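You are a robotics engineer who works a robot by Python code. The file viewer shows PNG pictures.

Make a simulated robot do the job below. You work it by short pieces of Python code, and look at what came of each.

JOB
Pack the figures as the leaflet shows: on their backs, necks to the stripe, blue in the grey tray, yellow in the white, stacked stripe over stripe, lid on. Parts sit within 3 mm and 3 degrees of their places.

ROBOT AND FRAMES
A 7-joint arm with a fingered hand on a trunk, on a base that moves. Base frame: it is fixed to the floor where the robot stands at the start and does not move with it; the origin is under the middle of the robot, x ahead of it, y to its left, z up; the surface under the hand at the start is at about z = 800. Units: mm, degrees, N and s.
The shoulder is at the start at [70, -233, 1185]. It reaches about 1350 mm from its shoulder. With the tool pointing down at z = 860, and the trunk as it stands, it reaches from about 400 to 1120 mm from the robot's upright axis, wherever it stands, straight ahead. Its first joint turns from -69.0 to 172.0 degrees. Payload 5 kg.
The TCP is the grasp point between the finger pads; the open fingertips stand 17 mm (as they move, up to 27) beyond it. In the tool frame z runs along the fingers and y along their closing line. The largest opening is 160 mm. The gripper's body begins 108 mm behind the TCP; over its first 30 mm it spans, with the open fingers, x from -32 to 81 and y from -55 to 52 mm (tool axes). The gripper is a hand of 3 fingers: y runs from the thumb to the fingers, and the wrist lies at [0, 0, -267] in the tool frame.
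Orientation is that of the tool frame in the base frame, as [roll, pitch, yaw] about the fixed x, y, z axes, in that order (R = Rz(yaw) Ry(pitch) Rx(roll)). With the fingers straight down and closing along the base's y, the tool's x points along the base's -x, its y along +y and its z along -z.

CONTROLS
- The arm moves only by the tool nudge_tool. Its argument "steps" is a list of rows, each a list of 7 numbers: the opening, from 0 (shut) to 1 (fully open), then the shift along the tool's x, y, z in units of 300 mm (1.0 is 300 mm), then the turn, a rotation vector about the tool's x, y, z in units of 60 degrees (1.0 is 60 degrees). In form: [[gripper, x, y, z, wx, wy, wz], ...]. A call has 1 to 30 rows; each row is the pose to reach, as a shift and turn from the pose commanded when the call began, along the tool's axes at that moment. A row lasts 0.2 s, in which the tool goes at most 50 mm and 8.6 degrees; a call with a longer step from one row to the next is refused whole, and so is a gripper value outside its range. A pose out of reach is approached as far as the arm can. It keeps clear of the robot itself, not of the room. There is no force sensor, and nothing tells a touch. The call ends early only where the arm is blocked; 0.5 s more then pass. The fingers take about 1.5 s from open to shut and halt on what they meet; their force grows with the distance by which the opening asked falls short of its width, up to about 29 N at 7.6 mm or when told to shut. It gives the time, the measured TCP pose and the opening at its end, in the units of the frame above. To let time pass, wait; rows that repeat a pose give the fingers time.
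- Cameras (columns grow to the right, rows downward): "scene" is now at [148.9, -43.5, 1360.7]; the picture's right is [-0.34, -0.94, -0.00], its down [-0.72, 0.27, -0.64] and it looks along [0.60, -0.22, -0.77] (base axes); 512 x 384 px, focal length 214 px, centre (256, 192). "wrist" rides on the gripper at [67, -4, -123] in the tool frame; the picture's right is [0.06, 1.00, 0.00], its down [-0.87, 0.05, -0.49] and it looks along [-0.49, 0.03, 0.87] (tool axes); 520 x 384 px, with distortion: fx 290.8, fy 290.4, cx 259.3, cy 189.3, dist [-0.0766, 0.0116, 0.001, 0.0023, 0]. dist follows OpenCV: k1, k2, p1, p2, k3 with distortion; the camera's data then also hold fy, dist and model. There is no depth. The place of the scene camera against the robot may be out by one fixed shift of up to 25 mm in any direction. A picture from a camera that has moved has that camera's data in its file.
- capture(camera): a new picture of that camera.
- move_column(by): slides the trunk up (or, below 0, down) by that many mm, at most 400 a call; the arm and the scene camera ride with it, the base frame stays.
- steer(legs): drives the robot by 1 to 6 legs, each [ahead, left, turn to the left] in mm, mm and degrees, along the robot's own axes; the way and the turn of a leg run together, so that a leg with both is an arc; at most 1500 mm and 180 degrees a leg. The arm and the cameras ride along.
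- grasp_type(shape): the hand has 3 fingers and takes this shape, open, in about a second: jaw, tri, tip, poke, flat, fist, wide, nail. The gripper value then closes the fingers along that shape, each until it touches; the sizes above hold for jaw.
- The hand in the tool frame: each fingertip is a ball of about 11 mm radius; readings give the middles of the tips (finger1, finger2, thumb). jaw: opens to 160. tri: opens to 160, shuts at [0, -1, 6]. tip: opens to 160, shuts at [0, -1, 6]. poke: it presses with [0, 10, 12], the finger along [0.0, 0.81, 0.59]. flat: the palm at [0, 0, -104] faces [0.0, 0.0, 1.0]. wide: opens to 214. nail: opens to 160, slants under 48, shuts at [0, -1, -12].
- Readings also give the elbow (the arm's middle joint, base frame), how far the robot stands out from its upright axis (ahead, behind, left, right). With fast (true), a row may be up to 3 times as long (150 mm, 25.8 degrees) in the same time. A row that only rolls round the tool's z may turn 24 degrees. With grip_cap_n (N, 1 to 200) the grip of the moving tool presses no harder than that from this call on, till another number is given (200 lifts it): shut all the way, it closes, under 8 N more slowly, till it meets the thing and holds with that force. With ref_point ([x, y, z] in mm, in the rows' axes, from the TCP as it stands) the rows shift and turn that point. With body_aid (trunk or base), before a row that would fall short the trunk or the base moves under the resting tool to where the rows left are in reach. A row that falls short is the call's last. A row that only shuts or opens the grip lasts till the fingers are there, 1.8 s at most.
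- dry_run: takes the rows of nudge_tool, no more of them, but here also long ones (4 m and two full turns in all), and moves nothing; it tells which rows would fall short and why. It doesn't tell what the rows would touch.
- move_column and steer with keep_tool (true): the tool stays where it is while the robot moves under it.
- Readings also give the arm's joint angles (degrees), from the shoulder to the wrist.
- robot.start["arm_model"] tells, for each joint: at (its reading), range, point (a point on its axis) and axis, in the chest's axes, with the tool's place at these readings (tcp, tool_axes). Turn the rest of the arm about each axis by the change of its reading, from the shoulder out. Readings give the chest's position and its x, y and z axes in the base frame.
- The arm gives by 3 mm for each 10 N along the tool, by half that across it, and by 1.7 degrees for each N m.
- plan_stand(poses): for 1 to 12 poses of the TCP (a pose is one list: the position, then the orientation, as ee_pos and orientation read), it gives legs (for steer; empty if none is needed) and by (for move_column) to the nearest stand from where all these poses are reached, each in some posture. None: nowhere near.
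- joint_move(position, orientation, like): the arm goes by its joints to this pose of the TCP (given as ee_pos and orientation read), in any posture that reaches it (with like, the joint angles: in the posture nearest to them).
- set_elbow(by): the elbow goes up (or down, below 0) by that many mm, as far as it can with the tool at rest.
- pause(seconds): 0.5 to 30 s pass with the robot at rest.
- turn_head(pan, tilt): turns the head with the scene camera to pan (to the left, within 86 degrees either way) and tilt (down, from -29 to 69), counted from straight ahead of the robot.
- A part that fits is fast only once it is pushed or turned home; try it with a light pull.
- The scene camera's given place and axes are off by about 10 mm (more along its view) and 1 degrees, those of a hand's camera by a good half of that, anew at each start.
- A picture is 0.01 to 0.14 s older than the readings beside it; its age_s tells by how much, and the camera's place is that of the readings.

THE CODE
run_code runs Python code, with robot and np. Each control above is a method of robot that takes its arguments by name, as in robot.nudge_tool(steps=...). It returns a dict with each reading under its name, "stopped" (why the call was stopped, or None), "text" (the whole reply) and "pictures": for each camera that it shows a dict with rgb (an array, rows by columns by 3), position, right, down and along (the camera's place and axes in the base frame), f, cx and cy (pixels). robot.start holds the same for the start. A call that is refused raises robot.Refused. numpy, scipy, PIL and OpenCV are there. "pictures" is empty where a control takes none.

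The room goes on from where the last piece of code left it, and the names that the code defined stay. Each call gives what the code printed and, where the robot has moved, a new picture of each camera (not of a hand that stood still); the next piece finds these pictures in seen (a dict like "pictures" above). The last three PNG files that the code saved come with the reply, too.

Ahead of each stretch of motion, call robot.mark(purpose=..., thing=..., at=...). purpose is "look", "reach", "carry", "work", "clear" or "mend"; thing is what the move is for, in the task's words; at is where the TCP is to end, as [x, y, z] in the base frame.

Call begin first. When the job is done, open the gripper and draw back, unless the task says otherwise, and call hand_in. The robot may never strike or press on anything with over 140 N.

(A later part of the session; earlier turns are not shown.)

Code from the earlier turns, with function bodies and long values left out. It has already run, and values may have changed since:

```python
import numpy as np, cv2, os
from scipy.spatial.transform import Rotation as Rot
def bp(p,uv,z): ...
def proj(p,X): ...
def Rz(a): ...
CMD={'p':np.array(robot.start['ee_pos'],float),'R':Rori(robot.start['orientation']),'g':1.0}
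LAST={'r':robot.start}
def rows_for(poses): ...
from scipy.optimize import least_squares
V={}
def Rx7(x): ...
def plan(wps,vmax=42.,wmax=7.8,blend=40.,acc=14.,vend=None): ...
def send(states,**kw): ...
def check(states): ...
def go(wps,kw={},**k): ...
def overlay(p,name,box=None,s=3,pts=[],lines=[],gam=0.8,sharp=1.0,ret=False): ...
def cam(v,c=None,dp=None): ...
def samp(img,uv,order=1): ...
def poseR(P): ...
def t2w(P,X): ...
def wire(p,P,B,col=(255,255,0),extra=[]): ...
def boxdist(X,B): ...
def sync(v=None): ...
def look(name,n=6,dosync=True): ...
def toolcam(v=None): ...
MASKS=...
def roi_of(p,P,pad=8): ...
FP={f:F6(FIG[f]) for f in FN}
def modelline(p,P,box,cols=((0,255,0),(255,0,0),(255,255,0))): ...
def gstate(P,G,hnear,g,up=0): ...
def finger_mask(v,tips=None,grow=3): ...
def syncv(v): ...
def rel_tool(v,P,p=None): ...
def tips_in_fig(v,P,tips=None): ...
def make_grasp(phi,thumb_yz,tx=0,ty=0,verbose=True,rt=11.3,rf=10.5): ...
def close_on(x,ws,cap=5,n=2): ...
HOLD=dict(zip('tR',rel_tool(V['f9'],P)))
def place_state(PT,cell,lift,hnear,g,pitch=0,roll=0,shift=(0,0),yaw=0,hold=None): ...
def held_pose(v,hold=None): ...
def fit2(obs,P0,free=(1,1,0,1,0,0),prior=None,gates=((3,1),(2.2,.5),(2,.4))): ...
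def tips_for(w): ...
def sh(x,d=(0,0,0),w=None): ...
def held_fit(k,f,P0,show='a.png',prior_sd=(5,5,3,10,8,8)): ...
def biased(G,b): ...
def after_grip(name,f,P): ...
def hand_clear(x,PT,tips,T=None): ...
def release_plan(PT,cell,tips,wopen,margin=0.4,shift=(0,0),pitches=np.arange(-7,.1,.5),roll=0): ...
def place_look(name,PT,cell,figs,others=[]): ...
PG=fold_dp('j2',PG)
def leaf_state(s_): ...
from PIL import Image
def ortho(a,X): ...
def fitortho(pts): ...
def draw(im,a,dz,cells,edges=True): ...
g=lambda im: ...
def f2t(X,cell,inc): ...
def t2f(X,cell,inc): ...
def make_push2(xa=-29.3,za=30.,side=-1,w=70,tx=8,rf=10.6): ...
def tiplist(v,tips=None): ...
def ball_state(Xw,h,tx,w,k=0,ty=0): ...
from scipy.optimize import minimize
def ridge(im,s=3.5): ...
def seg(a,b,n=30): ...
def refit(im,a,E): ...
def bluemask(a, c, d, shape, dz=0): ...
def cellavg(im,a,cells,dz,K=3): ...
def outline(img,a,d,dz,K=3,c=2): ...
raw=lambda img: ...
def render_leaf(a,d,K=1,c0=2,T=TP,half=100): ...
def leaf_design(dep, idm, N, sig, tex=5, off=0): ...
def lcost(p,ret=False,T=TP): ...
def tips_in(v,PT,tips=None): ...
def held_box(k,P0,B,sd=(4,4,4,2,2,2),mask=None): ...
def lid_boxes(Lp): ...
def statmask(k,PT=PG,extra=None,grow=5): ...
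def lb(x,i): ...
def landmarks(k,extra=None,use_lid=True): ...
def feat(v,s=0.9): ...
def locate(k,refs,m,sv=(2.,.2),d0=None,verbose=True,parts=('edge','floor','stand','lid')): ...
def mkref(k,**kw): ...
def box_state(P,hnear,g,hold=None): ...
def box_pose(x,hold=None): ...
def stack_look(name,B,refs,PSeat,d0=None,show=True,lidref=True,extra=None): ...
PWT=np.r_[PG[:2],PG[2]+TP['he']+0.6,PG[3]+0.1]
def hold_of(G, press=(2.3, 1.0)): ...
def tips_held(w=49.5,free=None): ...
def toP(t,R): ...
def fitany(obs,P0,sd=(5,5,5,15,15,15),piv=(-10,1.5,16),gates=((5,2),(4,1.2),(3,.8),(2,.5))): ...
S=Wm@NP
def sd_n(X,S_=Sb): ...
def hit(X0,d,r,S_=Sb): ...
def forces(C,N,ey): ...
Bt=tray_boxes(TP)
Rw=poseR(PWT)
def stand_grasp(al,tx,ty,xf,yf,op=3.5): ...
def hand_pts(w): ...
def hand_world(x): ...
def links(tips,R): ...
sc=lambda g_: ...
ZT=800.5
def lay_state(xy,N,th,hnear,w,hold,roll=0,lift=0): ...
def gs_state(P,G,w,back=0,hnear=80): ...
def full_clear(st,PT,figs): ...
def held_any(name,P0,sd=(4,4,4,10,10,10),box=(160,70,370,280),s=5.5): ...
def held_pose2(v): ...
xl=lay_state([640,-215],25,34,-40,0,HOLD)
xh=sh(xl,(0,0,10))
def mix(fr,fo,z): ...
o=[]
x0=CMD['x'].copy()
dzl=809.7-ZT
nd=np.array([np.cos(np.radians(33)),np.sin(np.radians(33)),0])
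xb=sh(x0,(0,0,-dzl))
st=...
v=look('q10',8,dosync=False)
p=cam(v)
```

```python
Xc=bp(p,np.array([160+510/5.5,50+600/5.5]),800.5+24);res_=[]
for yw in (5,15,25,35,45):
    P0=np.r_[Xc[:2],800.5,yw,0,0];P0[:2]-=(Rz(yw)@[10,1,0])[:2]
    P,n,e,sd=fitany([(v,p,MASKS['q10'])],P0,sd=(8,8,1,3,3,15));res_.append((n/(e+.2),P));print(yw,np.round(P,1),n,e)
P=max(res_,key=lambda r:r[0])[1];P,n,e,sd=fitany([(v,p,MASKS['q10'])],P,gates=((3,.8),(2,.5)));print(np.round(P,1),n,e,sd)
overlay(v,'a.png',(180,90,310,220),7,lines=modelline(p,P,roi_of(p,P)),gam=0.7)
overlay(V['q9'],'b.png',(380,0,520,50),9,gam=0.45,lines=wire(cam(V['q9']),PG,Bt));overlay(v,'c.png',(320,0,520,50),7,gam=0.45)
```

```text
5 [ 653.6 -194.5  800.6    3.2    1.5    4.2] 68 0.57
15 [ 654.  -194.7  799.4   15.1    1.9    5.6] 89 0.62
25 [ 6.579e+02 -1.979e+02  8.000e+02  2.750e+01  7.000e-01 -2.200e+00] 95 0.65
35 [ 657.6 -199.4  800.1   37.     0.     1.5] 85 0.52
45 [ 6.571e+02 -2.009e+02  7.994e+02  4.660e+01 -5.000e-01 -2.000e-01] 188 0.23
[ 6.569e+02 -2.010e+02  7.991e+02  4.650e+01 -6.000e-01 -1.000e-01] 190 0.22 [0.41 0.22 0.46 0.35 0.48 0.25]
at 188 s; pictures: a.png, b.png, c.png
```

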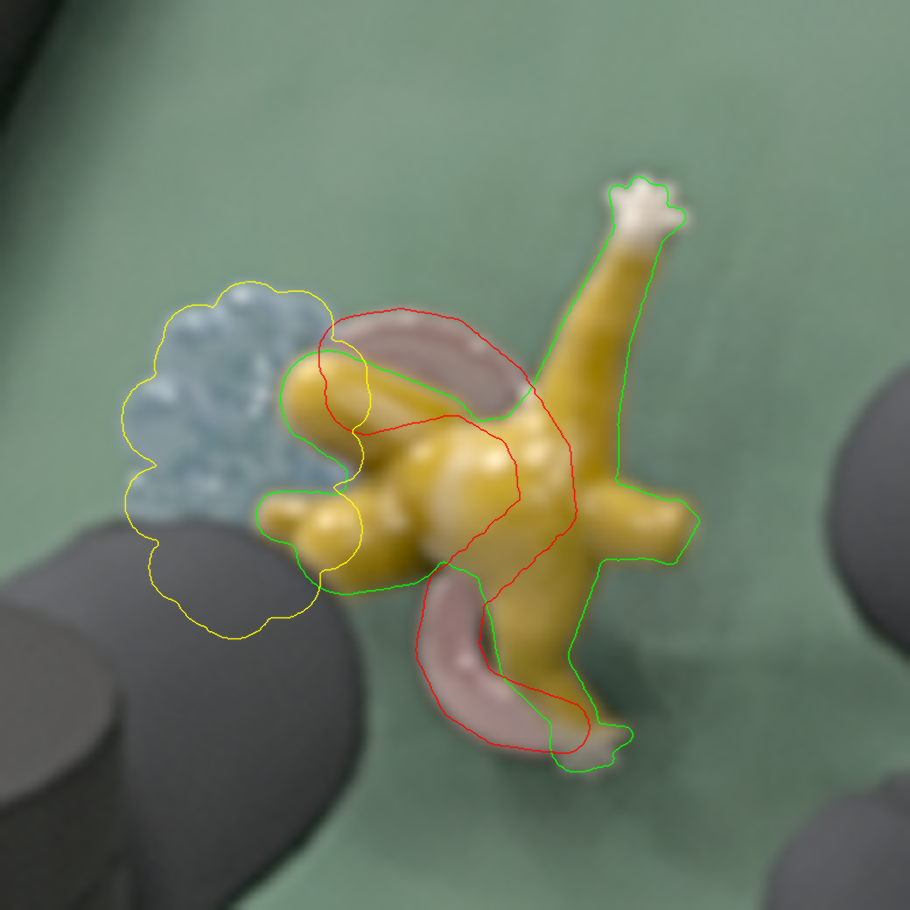

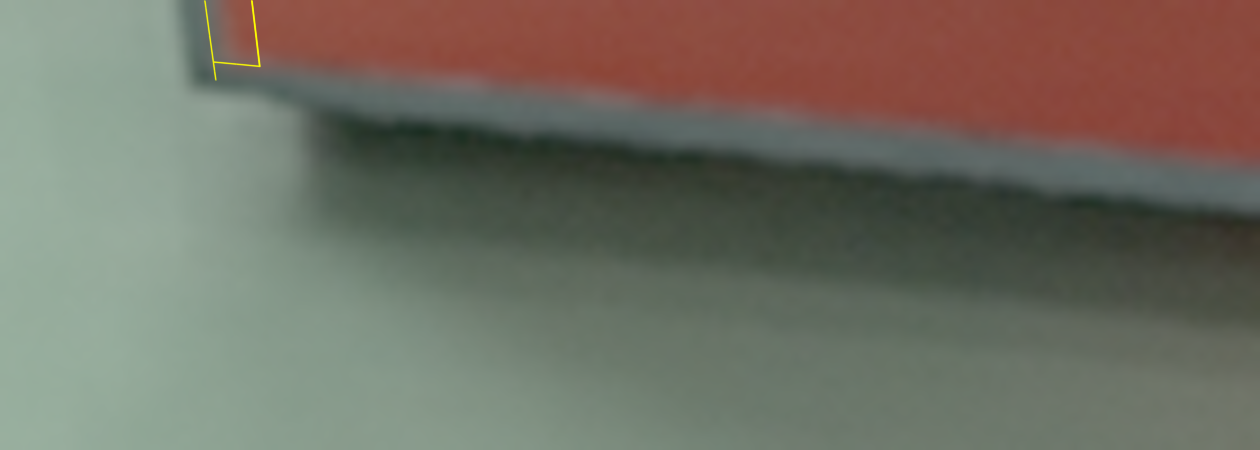

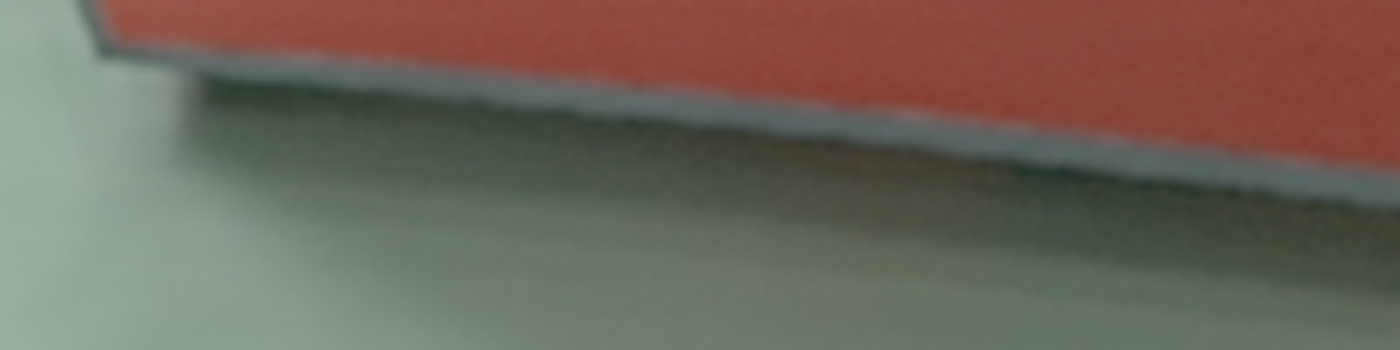

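```python
PY=np.r_[P[:2],799.6,P[3],0,0]
G0n=make_grasp(79.0,(2.0,17.6),tx=-7.0);G0b=biased(G0n,2.4)
sync(V['q10']);x0=CMD['x'].copy();xh=gstate(PY,G0b,100,64/160,30)
def mix(fr,fo,z,w):
    a=x0+(xh-x0)*fr;a[3:6]=x0[3:6]+(xh[3:6]-x0[3:6])*fo;a[2]=z;a[6]=w/160;return a
st=plan([mix(0.1,0.15,885,30),mix(.75,.8,885,64),xh],blend=25,acc=13)
o=[]
for s_ in st:
    X,r_=hand_world(s_);o.append((round((sd_n((X-PY[:3])@poseR(PY))[0]-r_).min()),round((boxdist((X-PWT[:3])@Rw,Bt)-r_).min()),round((X[:,2]-r_).min()-ZT)))
print(len(st),o,check(st))
def free_look(name,P0,G,sd=(5,5,2,.3,.3,6),m_extra=None):
    v=look(name,8,dosync=False);MASKS[name]=finger_mask(v);v['dp']=np.zeros(6);p=cam(v);best=[]
    for d in ((0,0),(3,0),(-3,0),(0,3),(0,-3)):
        Q=np.array(P0,float);Q[:2]+=d;P,n,e,_=fitany([(v,p,MASKS[name])],Q,sd=sd);best.append((n/(e+.2),P))
        if n>280 and e<.25: break
    P=max(best,key=lambda b:b[0])[1];P,n,e,_=fitany([(v,p,MASKS[name])],P,sd=sd,gates=((2.5,.6),(2,.4)))
    t,R=rel_tool(v,P);print(np.round(P,1).tolist(),n,e,'tcp off',np.round(-t@R-G['tcp'],1).tolist(),'turn',np.round(Rot.from_matrix(R.T@G['R'].T).as_rotvec(degrees=True),1).tolist(),'tips',np.round(tips_in_fig(v,P),1).tolist())
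    overlay(v,'a.png',(110,50,430,290),4,lines=modelline(p,P,roi_of(p,P)),gam=0.65);return P
if min(a[0] for a in o)>5 and min(a[1] for a in o)>15 and check(st)[0]:
    robot.mark(purpose='reach',thing='yellow figure',at=[float(q) for q in xh[:3]-[0,0,30]])
    r=send(st);P=free_look('r0',PY,G0b)
```

```text
phi 79.0 w 53.1 gaps [ 0. inf] balls [[-38.9, 1.5, 25.5], [-33.2, 30.9, 25.5], [37.1, 2.0, 17.6]] nt [1.   0.04 0.03] nf [[-1.0, -0.0, 0.0], None]
26 [(32, 94, 18), (33, 90, 23), (35, 82, 31), (38, 73, 38), (39, 66, 42), (38, 60, 45), (37, 55, 47), (36, 51, 49), (35, 49, 50), (34, 48, 52), (31, 42, 53), (29, 38, 54), (27, 39, 55), (26, 34, 56), (26, 33, 56), (28, 35, 57), (30, 39, 58), (33, 46, 59), (35, 55, 59), (34, 64, 59), (32, 74, 58), (30, 82, 54), (26, 89, 47), (23, 90, 41), (21, 88, 37), (19, 87, 35)] (True, 'every row is in reach')
t 193.0 cmd [ 6.4912e+02 -1.9546e+02  8.5694e+02  1.2549e+02 -7.0000e+00 -0.0000e+00
  4.0000e-01] err [ 2.58 -2.44  0.06 -0.29 -0.1   0.  ] w 63.0 q [-8.2, 133.6, -43.6, 113.4, -34.6, 20.8, -105.9]
r0 settled [649.72, -195.95, 855.73, 125.22, -7.08, 0.04] err [0.59, -0.49, -1.21, -0.27, -0.08, 0.04] tips [[14.7, 42.4, 6.9], [-14.1, 42.2, 6.5], [-0.4, -44.0, 5.8]]
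[657.1, -199.2, 797.8, 46.7, -0.1, 0.2] 335 0.16 tcp off [-1.5, -1.9, 30.6] turn [0.0, -0.1, -0.5] tips [[-47.9, 1.7, 56.2], [-41.9, 29.9, 56.6], [39.3, -0.6, 46.9]]
at 193 s; pictures: scene, wrist, a.png
```

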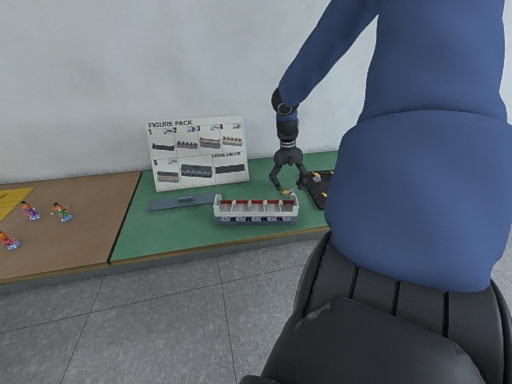

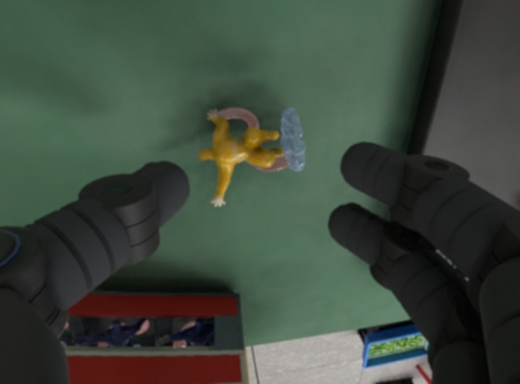

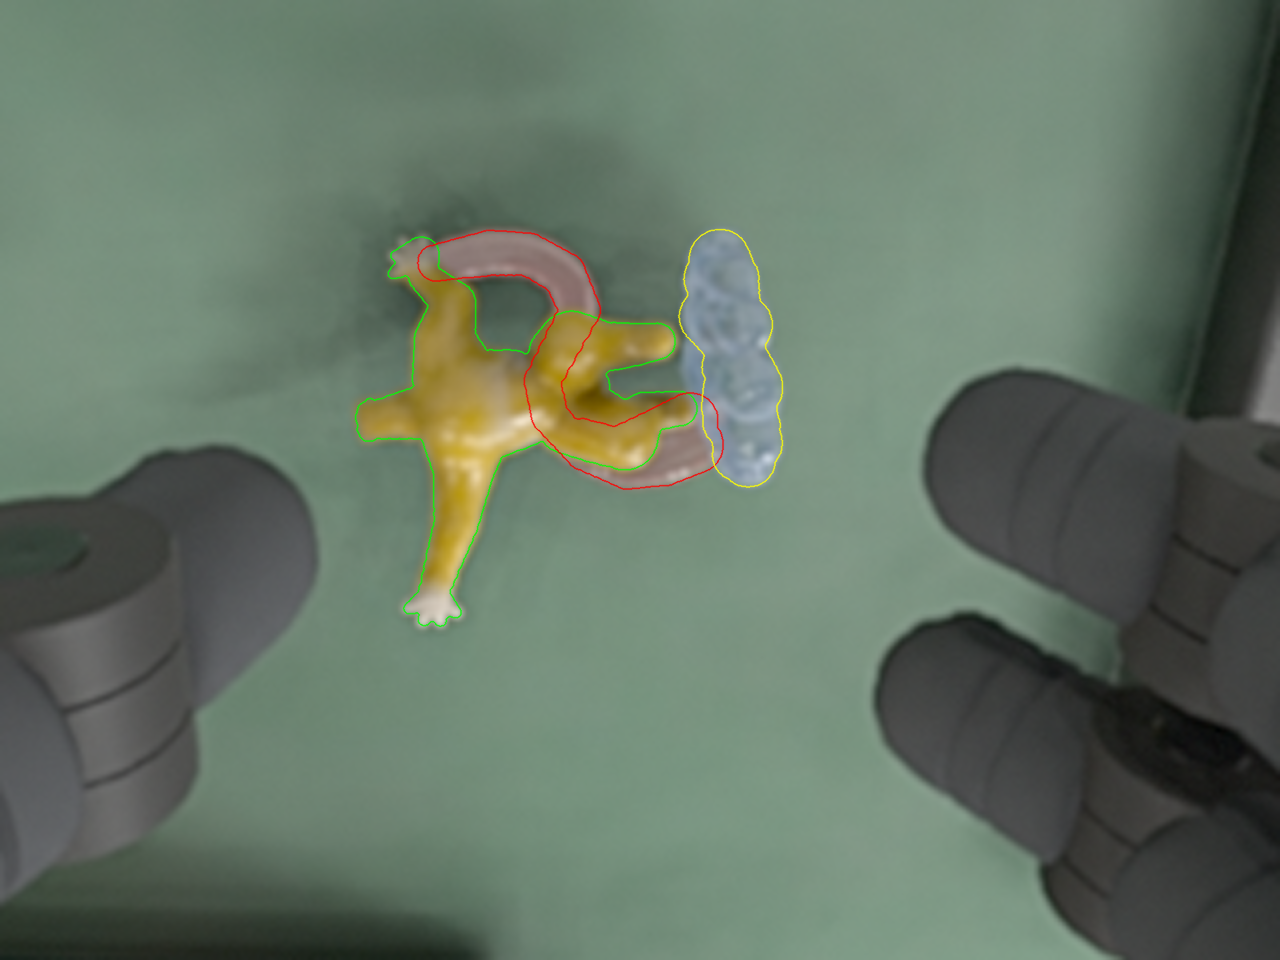

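```python
P[2]+=.5;P[4:]=0;syncv(V['r0']);x=gstate(P,G0b,CMD['x'][3],64/160)
r=go([sh(x,(0,0,16)),x],acc=5,blend=10)
P=free_look('r1',P,G0b)
overlay(V['r0'],'b.png',(50,280,270,384),6,gam=0.55)
```

```text
t 194.2 cmd [ 6.4931e+02 -1.9368e+02  8.2565e+02  1.2569e+02 -7.0000e+00 -0.0000e+00
  4.0000e-01] err [ 0.79 -1.02  0.65 -0.08 -0.1  -0.1 ] w 63.0 q [-9.9, 131.3, -43.0, 113.2, -34.2, 18.3, -105.9]
r1 settled [649.01, -193.45, 824.79, 125.78, -7.09, -0.1] err [-0.3, 0.23, -0.85, 0.09, -0.09, -0.1] tips [[14.7, 42.4, 6.9], [-14.1, 42.2, 6.5], [-0.4, -44.0, 5.8]]
[657.1, -199.5, 797.0, 46.9, 0.1, 0.4] 401 0.22 tcp off [-0.0, 0.6, 0.4] turn [0.0, -0.4, -0.1] tips [[-46.3, 3.9, 25.8], [-40.5, 32.1, 26.2], [41.0, 2.2, 16.9]]
at 194 s; pictures: scene, wrist, a.png, b.png
```

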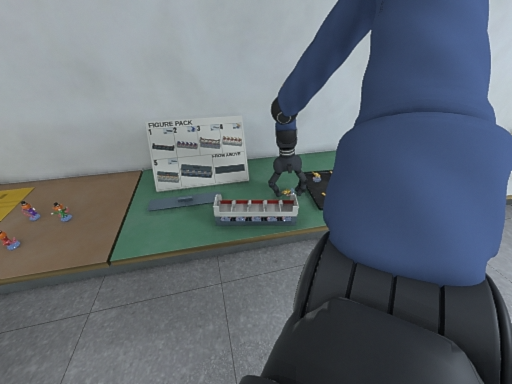

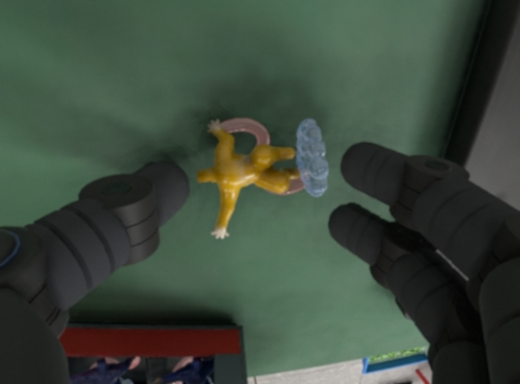

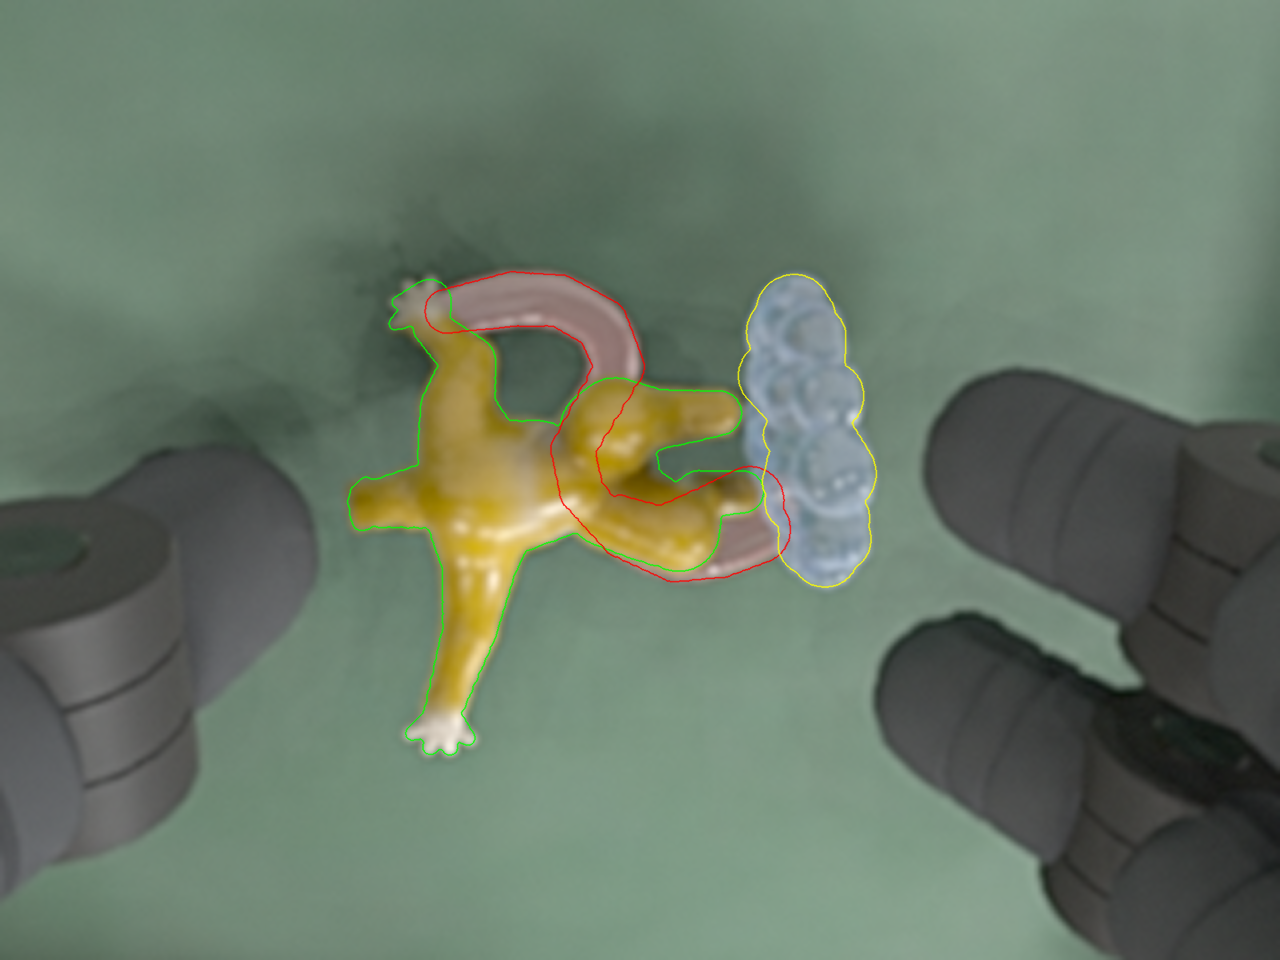

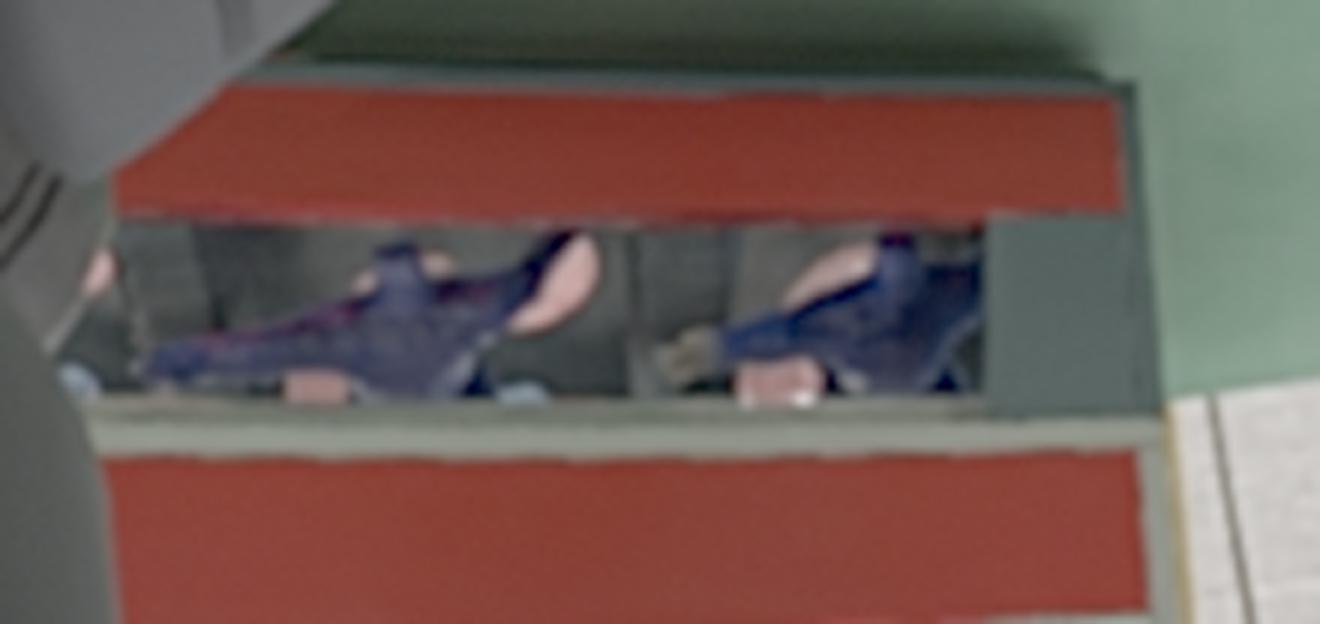

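```python
syncv(V['r1']);P[4:]=0;x=gstate(P,G0b,CMD['x'][3],64/160);x[2]=CMD['x'][2]
close_on(x,[60.7,57.5,54.3,51.1,47.9,44.7,41.5,41.5],cap=4)
Pg=after_grip('r2','Y5',P)
```

```text
t 196.5 cmd [ 6.4927e+02 -1.9396e+02  8.2479e+02  1.2586e+02 -7.0000e+00 -0.0000e+00
  2.6000e-01] err [ 1.13 -0.74  1.81 -0.25 -0.1  -0.1 ] w 46.8 q [-9.9, 131.3, -43.0, 113.2, -34.2, 18.3, -105.9]
[[14.9, 35.2, 6.0], [-15.5, 30.3, 5.3], [0.2, -34.6, 4.3]]
r2 settled [649.3, -193.5, 825.04, 125.78, -7.06, -0.06] err [0.03, 0.46, 0.24, -0.07, -0.06, -0.06] tips [[14.9, 35.2, 6.0], [-15.5, 30.3, 5.3], [0.2, -34.6, 4.3]]
d [-2.5, -0.2, -0.1, 0.1, 0.1, 0.7] 360 0.24 tips in fig [[-37.0, 2.0, 25.8], [-26.3, 30.9, 26.1], [34.1, 3.0, 19.8]] t [ 9.8 -4.2 27.6]
at 197 s; pictures: scene, wrist, a.png
```

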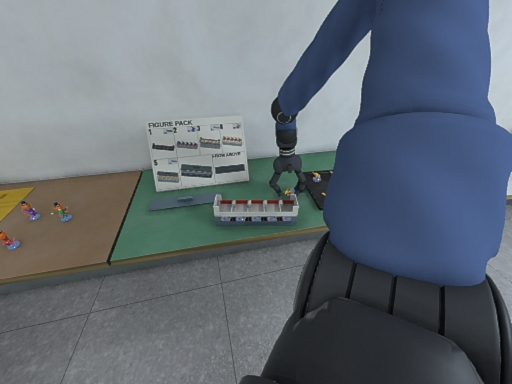

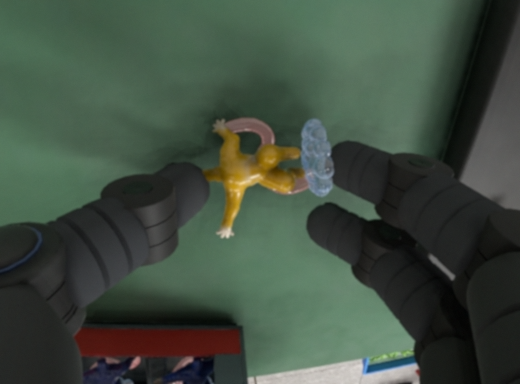

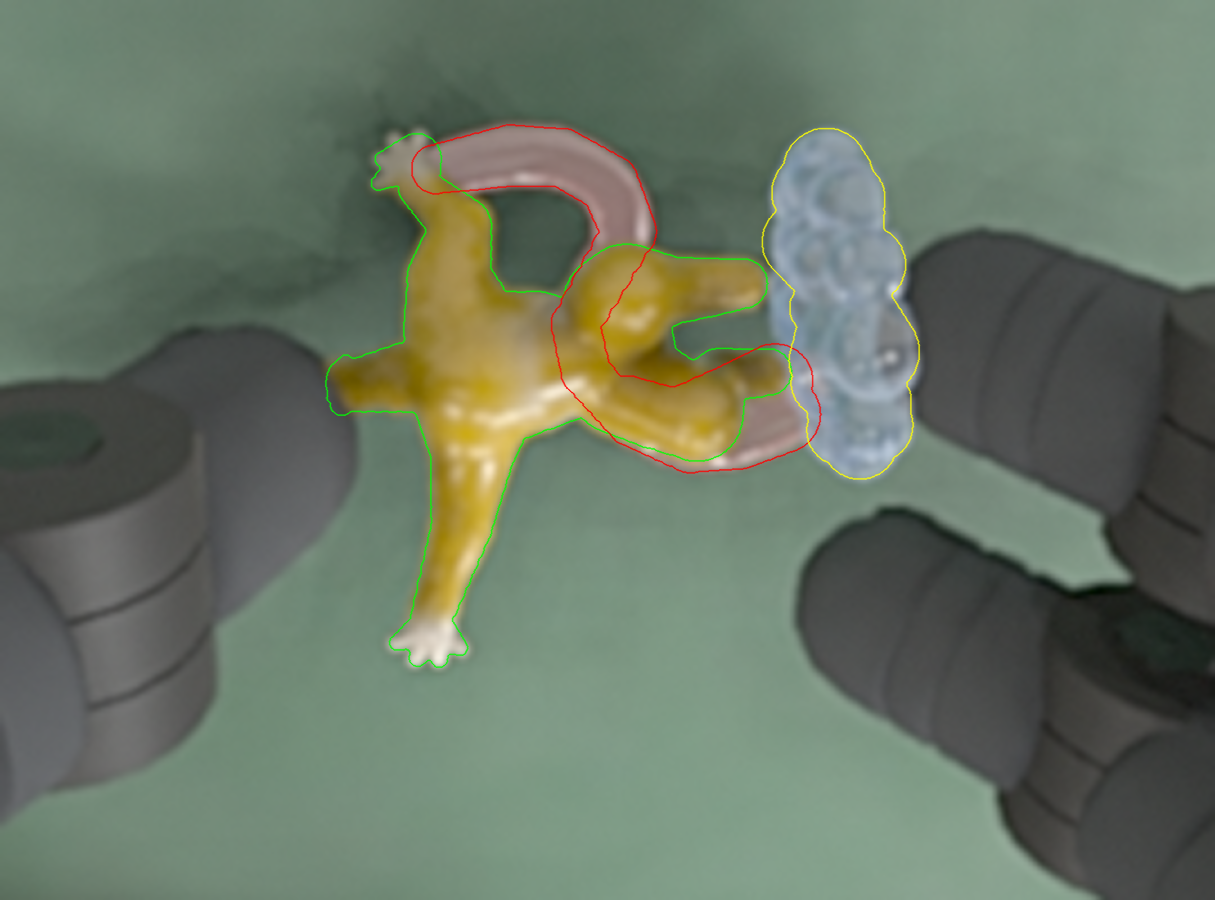

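```python
k_=(S[:,0]>17)&(np.abs(S[:,1])<7);print(np.round(S[k_],1))
def rect_fig(k,P,zf,box=(10,50,-18,18),s=22):
    vv=V[k];p=cam(vv);xs,ys=np.meshgrid(np.arange(box[0],box[1],1/s),np.arange(box[3],box[2],-1/s));uv=proj(p,t2w(P,np.c_[xs.ravel(),ys.ravel(),np.full(xs.size,zf)])).astype(np.float32)
    a=np.asarray(vv['rgb'],np.float32);a=a+(a-cv2.GaussianBlur(a,(0,0),1.2));im=cv2.remap(a,uv[:,0].reshape(xs.shape),uv[:,1].reshape(xs.shape),cv2.INTER_CUBIC);im=np.ascontiguousarray((255*np.clip(im/255,0,1)**.55).astype(np.uint8))
    for y_ in (-5,0,5): cv2.line(im,(0,int((box[3]-y_)*s)),(im.shape[1],int((box[3]-y_)*s)),(255,0,0) if y_==0 else (0,255,255),1)
    for x_ in (20,25,30,35): cv2.line(im,(int((x_-box[0])*s),0),(int((x_-box[0])*s),im.shape[0]),(0,255,255),1)
    T=tips_in_fig(vv,P)[2];cv2.circle(im,(int((T[0]-box[0])*s),int((box[3]-T[1])*s)),int(11.3*s),(255,0,255),1);return im
def refit_held(k,P0):
    vv=V[k];P,n,e,b=fit2([(vv,cam(vv),'Y5',MASKS[k],True)],P0,(1,1,1,1,1,1));return P
ims=[rect_fig('r1',P,18.3,s=16),rect_fig('r2',Pg,18.3,s=16)]
Pq=refit_held('q2',np.r_[FP['Y5'][:3]+poseR(FP['Y5'])@[-3.3,.9,-.4],FP['Y5'][3]+.9,.8,1.5]);Pn=refit_held('n2',np.r_[FP['B2'][:3]+poseR(FP['B2'])@[-2.1,-.3,-.1],FP['B2'][3]-.2,-.5,1.4])
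ims2=[rect_fig('q2',Pq,18.3,s=16),rect_fig('n2',Pn,18.3,s=16)]
Image.fromarray(np.vstack([np.hstack(ims),np.hstack(ims2)])).save('a.png')
```

```text
[[25.1  1.5 17.3  0.7]
 [24.7  0.8 17.   0.7]
 [24.3  0.1 16.6  0.7]
 [23.9 -0.6 16.3  0.7]
 [23.5 -1.3 15.9  0.7]
 [23.6 -1.4 16.6  0.8]
 [23.7 -1.5 17.4  0.8]
 [23.8 -1.6 18.1  0.9]
 [24.  -1.7 18.8  1. ]
 [24.  -1.5 18.9  1. ]
 [24.1 -1.4 19.1  1. ]
 [24.1 -1.3 19.2  1. ]
 [24.2 -1.1 19.4  1. ]
 [24.2 -1.  19.5  1. ]
 [24.2 -0.5 19.6  1.1]
 [24.2 -0.  19.8  1.1]
 [24.2  0.5 19.9  1.1]
 [24.2  0.9 20.   1.1]
 [24.9  1.6 17.4  0.7]
 [24.1  1.2 19.5  1.1]
 [24.6  1.8 17.5  0.8]
 [24.   1.5 19.   1. ]
 [24.4  1.9 17.7  0.8]
 [23.9  1.8 18.4  0.9]
 [24.1  2.  17.8  0.8]
 [23.9  2.1 17.9  0.9]
 [21.9  0.1 18.3  2.7]
 [20.5  0.1 18.4  2.9]
 [19.1  0.1 18.4  3.1]
 [17.7  0.1 18.4  3.4]]
at 197 s; pictures: a.png
```

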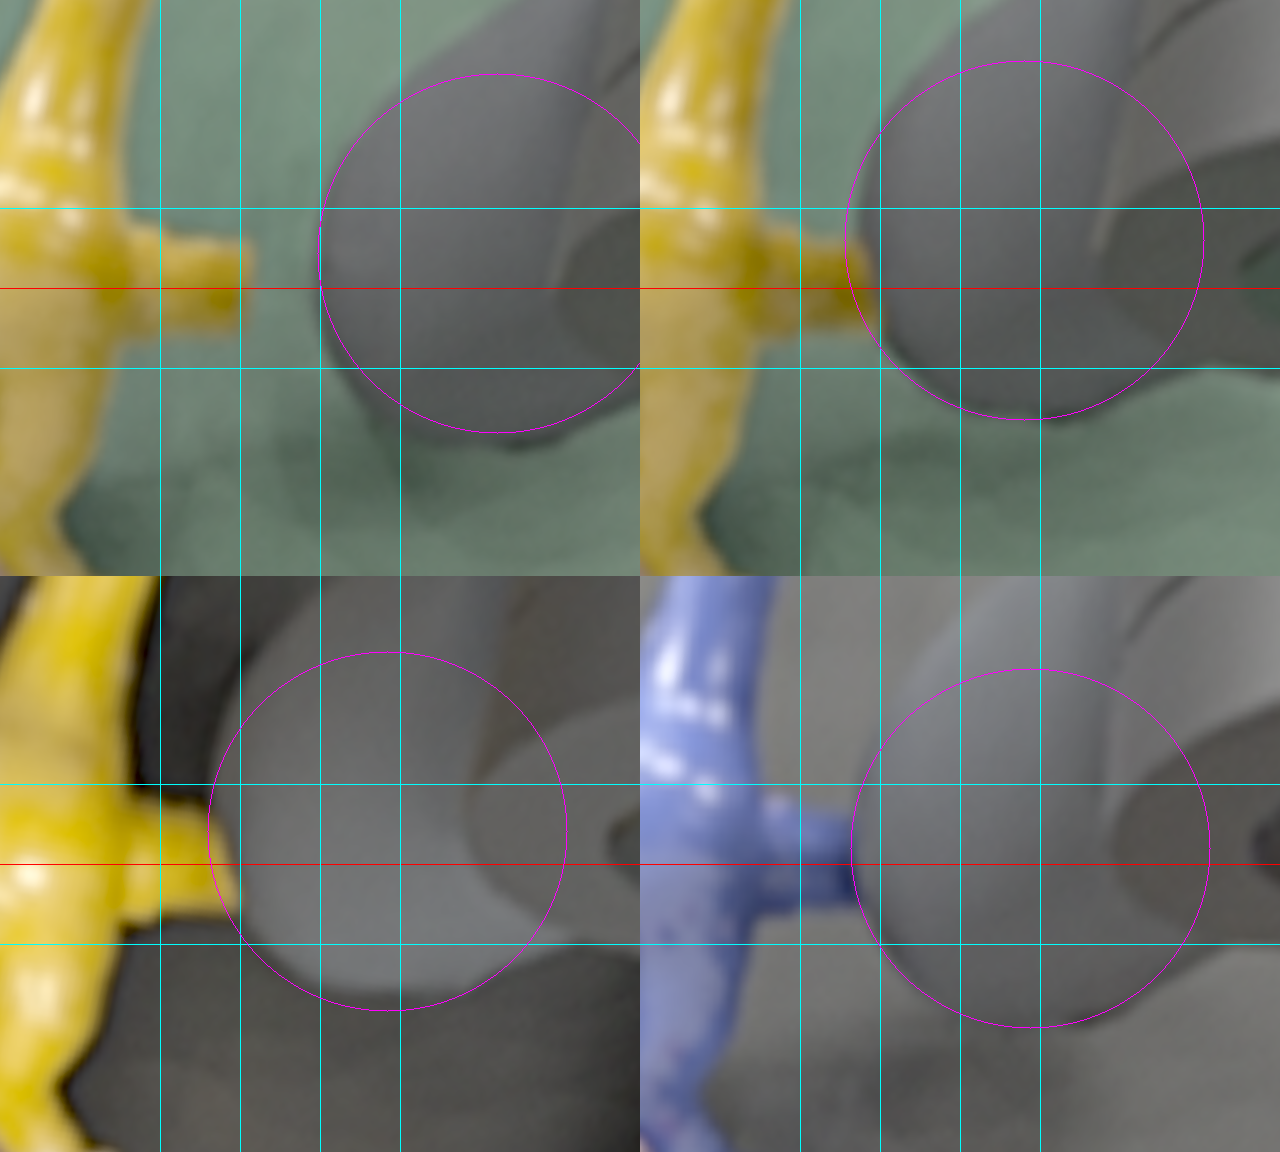

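```python
def creep(k1,k2,pts=((25,0,18.3),(14,0,22),(20,23,30),(-3,-7,26),(-24,2,30)),h=9):
    pt=toolcam();out=[]
    def ch(k):
        a=np.asarray(V[k]['rgb'],np.float32);y=(a[...,0]+a[...,1]*.3-a[...,2]*1.3)/(a.sum(2)+40);b=(a[...,2]-a[...,1]*.5-a[...,0]*.5)/(a.sum(2)+40);return cv2.GaussianBlur(np.clip(y,.08,.3)+np.clip(b,0,.06)*3,(0,0),.8)
    A,B_=ch(k1),ch(k2)
    for X in pts:
        q=proj(pt,HOLD['t']+HOLD['R']@np.array(X,float));g_=np.stack(np.meshgrid(np.arange(-h,h+1),np.arange(-h,h+1)),-1).reshape(-1,2)+q;a=samp(A,g_)
        s=least_squares(lambda d:samp(B_,g_+d[:2])*(1+d[2])-a+d[3],np.zeros(4),diff_step=None,x_scale=[1,1,.1,.01],jac='3-point',method='lm') if False else minimize(lambda d:-np.corrcoef(samp(B_,g_+d),a)[0,1],[0,0],method='Nelder-Mead',options=dict(initial_simplex=[[0,0],[.5,0],[0,.5]],xatol=.01,fatol=1e-7))
        out.append(np.round(s.x,2).tolist())
    return out
xt=place_state(PWT,0,7,20,39/160,pitch=-5,shift=(1.2,.7))
robot.mark(purpose='carry',thing='yellow figure',at=[float(q) for q in xt[:3]])
x=sh(CMD['x'],(0,0,24),38);CMD['x'][6]=x[6]
r=go([x],acc=5,kw=dict(grip_cap_n=3));print(r['fingertips'])
v=look('r3',8,dosync=False);MASKS['r3']=finger_mask(v);v['dp']=np.r_[CMD['x'][:3]-v['tp'],0,0,0]
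Ph=held_fit('r3','Y5',held_pose(v))
print('now',creep('r2','r3'));print('failed hold',creep('q2','q3'))
```

```text
t 197.9 cmd [ 6.4927e+02 -1.9396e+02  8.4879e+02  1.2586e+02 -7.0000e+00 -0.0000e+00
  2.4000e-01] err [ 1.53 -0.84  1.91 -0.25  0.   -0.1 ] w 47.0 q [-8.4, 133.1, -43.4, 113.5, -34.7, 20.2, -106.2]
[[14.9, 35.2, 6.0], [-15.5, 30.3, 5.3], [0.3, -35.6, 3.7]]
r3 settled [648.21, -193.59, 849.42, 125.79, -7.06, -0.12] err [-1.06, 0.37, 0.62, -0.07, -0.06, -0.12] tips [[14.9, 35.2, 6.0], [-15.5, 30.3, 5.3], [0.3, -35.6, 3.7]]
d [0.1, -0.1, 0.2, -0.2, -0.2, -0.2] 364 0.23 tips in fig [[-37.0, 1.9, 25.8], [-26.4, 30.8, 26.1], [35.1, 2.8, 20.0]] t [ 9.9 -4.3 27.4]
now [[0.12, -0.01], [-0.15, -0.12], [-0.29, 0.04], [-0.24, -0.3], [-0.19, -0.16]]
failed hold [[-0.15, -0.24], [0.45, -0.91], [-0.04, -0.17], [0.12, 0.19], [-0.39, -0.26]]
at 198 s; pictures: scene, wrist, a.png
```

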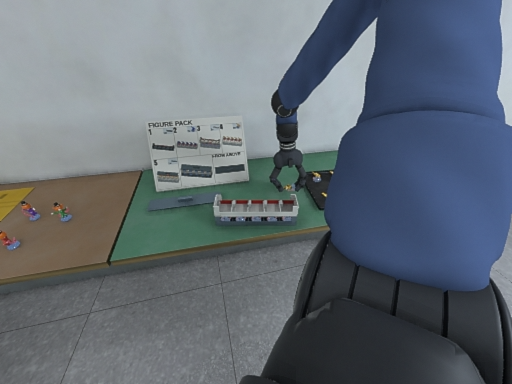

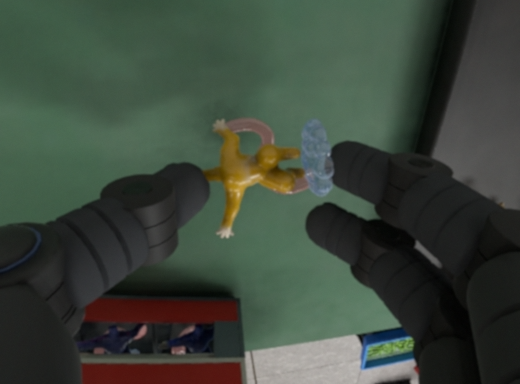

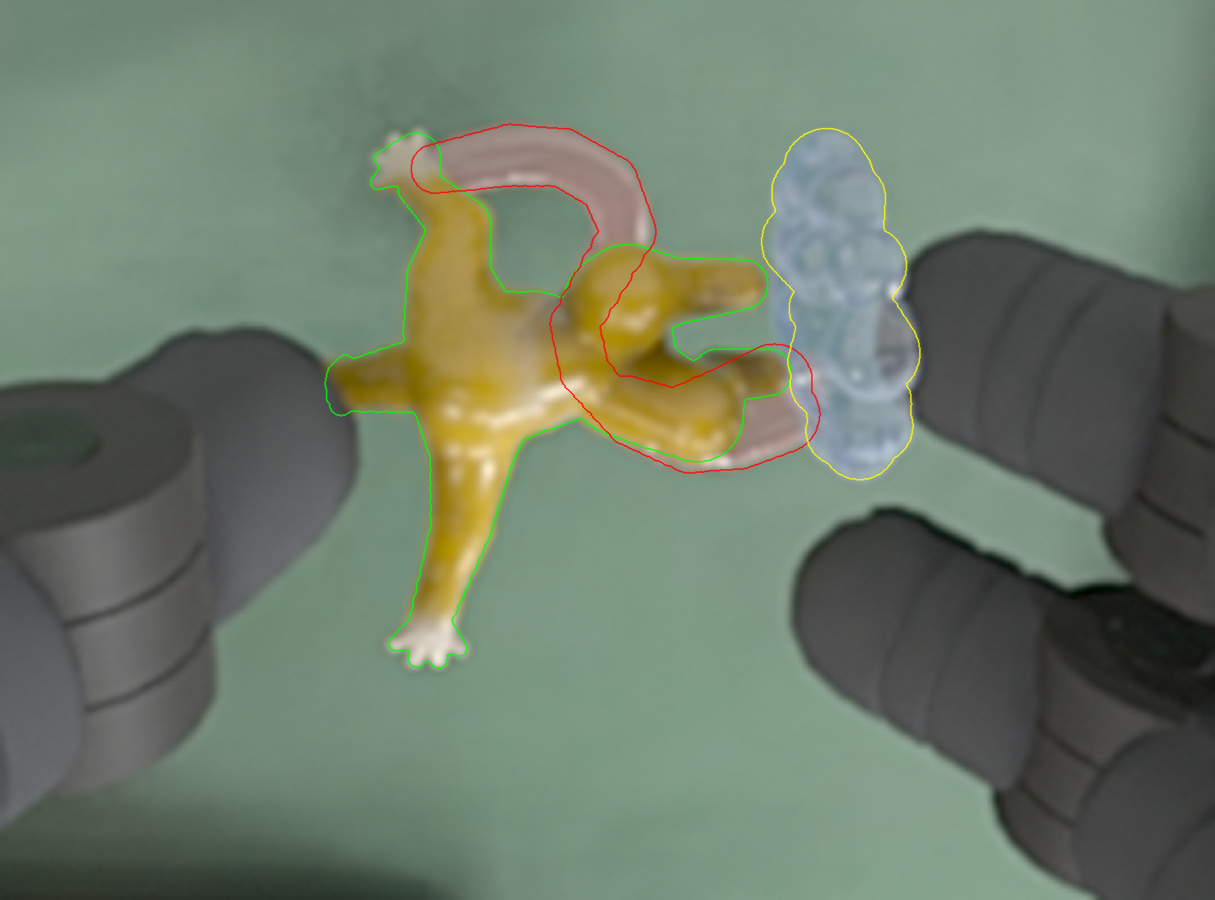

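```python
x0=CMD['x'].copy();xh=place_state(PWT,0,50,30,x0[6],pitch=-5,shift=(1.3,2.5))
def mix(fr,fo,z):
    a=x0+(xh-x0)*fr;a[3:6]=x0[3:6]+(xh[3:6]-x0[3:6])*fo;a[2]=z;return a
st=plan([mix(.3,.5,935),mix(.9,.92,944),xh],blend=30,acc=14,vend=11)
def carry_clear(st,PT):
    o=[]
    for s_ in st:
        R=Rx7(s_);Xf=s_[:3]+(HOLD['t']+S[:,:3]@HOLD['R'].T)@R.T;X,r_=hand_world(s_)
        o.append((round((boxdist((Xf-PT[:3])@poseR(PT),Bt)-S[:,3]).min()),round((boxdist((X-PT[:3])@poseR(PT),Bt)-r_).min())))
    return o
o=carry_clear(st,PWT);print(len(st),o)
if np.min(o)>8 and check(st)[0]:
    r=send(st);v=place_look('r4',PWT,0,[])
```

```text
17 [(90, 82), (88, 83), (84, 74), (81, 63), (76, 52), (66, 44), (57, 38), (48, 33), (37, 29), (27, 27), (17, 27), (15, 28), (17, 30), (19, 32), (18, 27), (14, 22), (11, 20)]
t 201.6 cmd [ 6.0627e+02 -5.2050e+01  9.3111e+02  1.9760e+01 -1.7600e+00 -1.2200e+00
  2.4000e-01] err [ 1.23 -0.95  1.19 -0.14 -0.34 -0.28] w 47.0 q [19.1, 134.5, -46.4, 130.9, -46.3, 20.8, 3.5]
r4 settled [607.8, -51.47, 930.09, 19.86, -2.06, -1.53] err [1.53, 0.59, -1.02, 0.09, -0.29, -0.31] tips [[14.9, 35.2, 6.0], [-15.5, 30.3, 5.3], [0.3, -35.6, 3.7]]
dp [-0.83, 0.87, 0.14, 0.05, -0.04, -0.18] 649 0.21
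d [-0.2, -0.1, -0.0, 0.2, 0.5, 0.5] 359 0.28 tips in fig [[-37.1, 2.4, 25.5], [-26.3, 31.2, 25.6], [35.1, 3.0, 20.3]] t [10.  -4.1 27.5]
in cell [0.1, 3.9, 49.1, 0.1, 0.9, -4.2] tips clear [20.8 41.8 20.3]
at 202 s; pictures: scene, wrist, a.png
```

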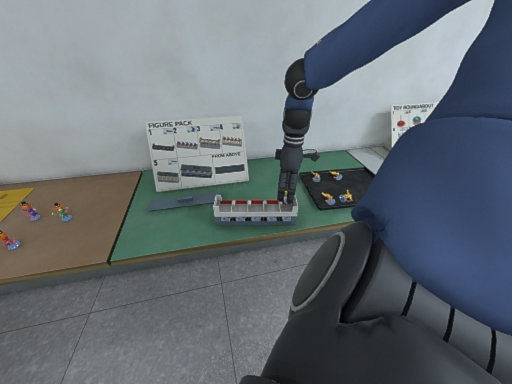

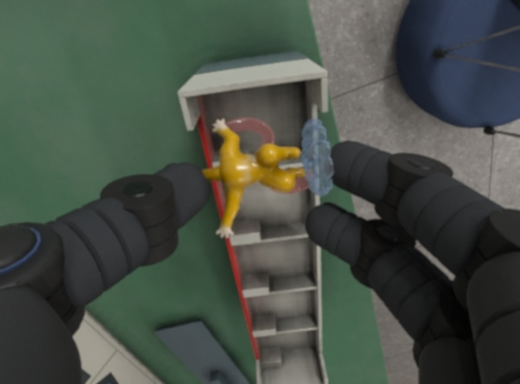

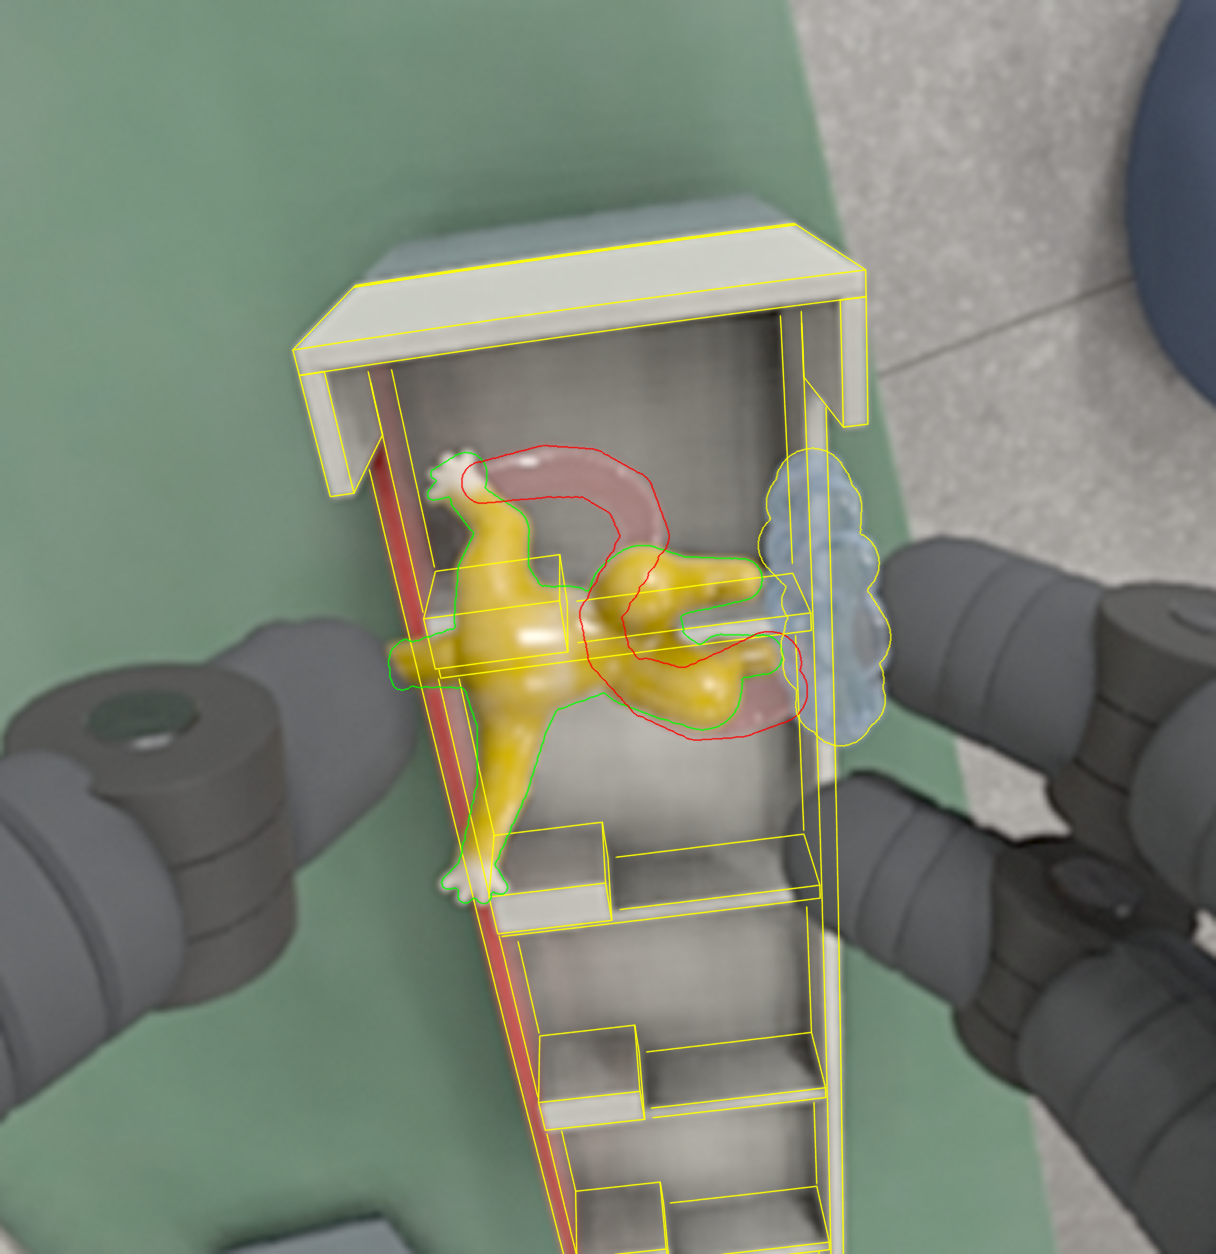

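```python
def lower2(k,PT,cell,name,figs,shift,extra=(0,0),margin=.5,wopen=64,pitches=np.arange(-8,.1,.5)):
    syncv(V[k]);l,pi=release_plan(PT,cell,V[k]['tips'],wopen,shift=shift,margin=margin,pitches=pitches)
    x=place_state(PT,cell,l,30,CMD['x'][6],pitch=pi,shift=shift);e=poseR(PT)@[extra[0],extra[1],0]
    print(hand_clear(x,PT,V[k]['tips']))
    r=go([sh(x,e+[0,0,min(30,(CMD['x'][2]-x[2])*.7)]),sh(x,e*.8+[0,0,7]),x],acc=5,blend=6,vend=3)
    return place_look(name,PT,cell,figs)
v=lower2('r4',PWT,0,'r5',[],shift=(1.0,0.6),extra=(0,1.5))
```

```text
release lift 7.2 pitch -5.0 drops [5.2 7.3]
(array([0.7, 2.4, 0.6]), [[-36.5, -115.5, 30.8], [-25.9, -86.6, 31.9], [35.8, -114.8, 31.9]])
t 203.4 cmd [ 6.0476e+02 -5.2560e+01  8.8826e+02  1.9560e+01 -1.1300e+00 -8.3000e-01
  2.4000e-01] err [ 0.24 -2.94  3.14  0.14  0.23  0.43] w 47.0 q [17.2, 131.2, -47.8, 131.3, -46.0, 15.1, 3.9]
r5 settled [605.52, -53.63, 889.8, 19.87, -0.77, -0.44] err [0.76, -1.07, 1.54, 0.31, 0.36, 0.39] tips [[14.9, 35.2, 6.0], [-15.5, 30.3, 5.3], [0.3, -35.6, 3.7]]
dp [-0.61, 0.51, -0.06, 0.04, -0.02, -0.24] 670 0.22
d [-0.0, -0.0, -0.1, 0.0, -0.6, 0.1] 335 0.29 tips in fig [[-37.1, 2.2, 25.5], [-26.4, 31.0, 26.0], [35.0, 2.8, 20.5]] t [10.  -4.1 27.6]
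in cell [1.7, 0.2, 8.6, 0.1, -1.0, -5.1] tips clear [0.9 3.8 0.9]
at 203 s; pictures: scene, wrist, a.png
```

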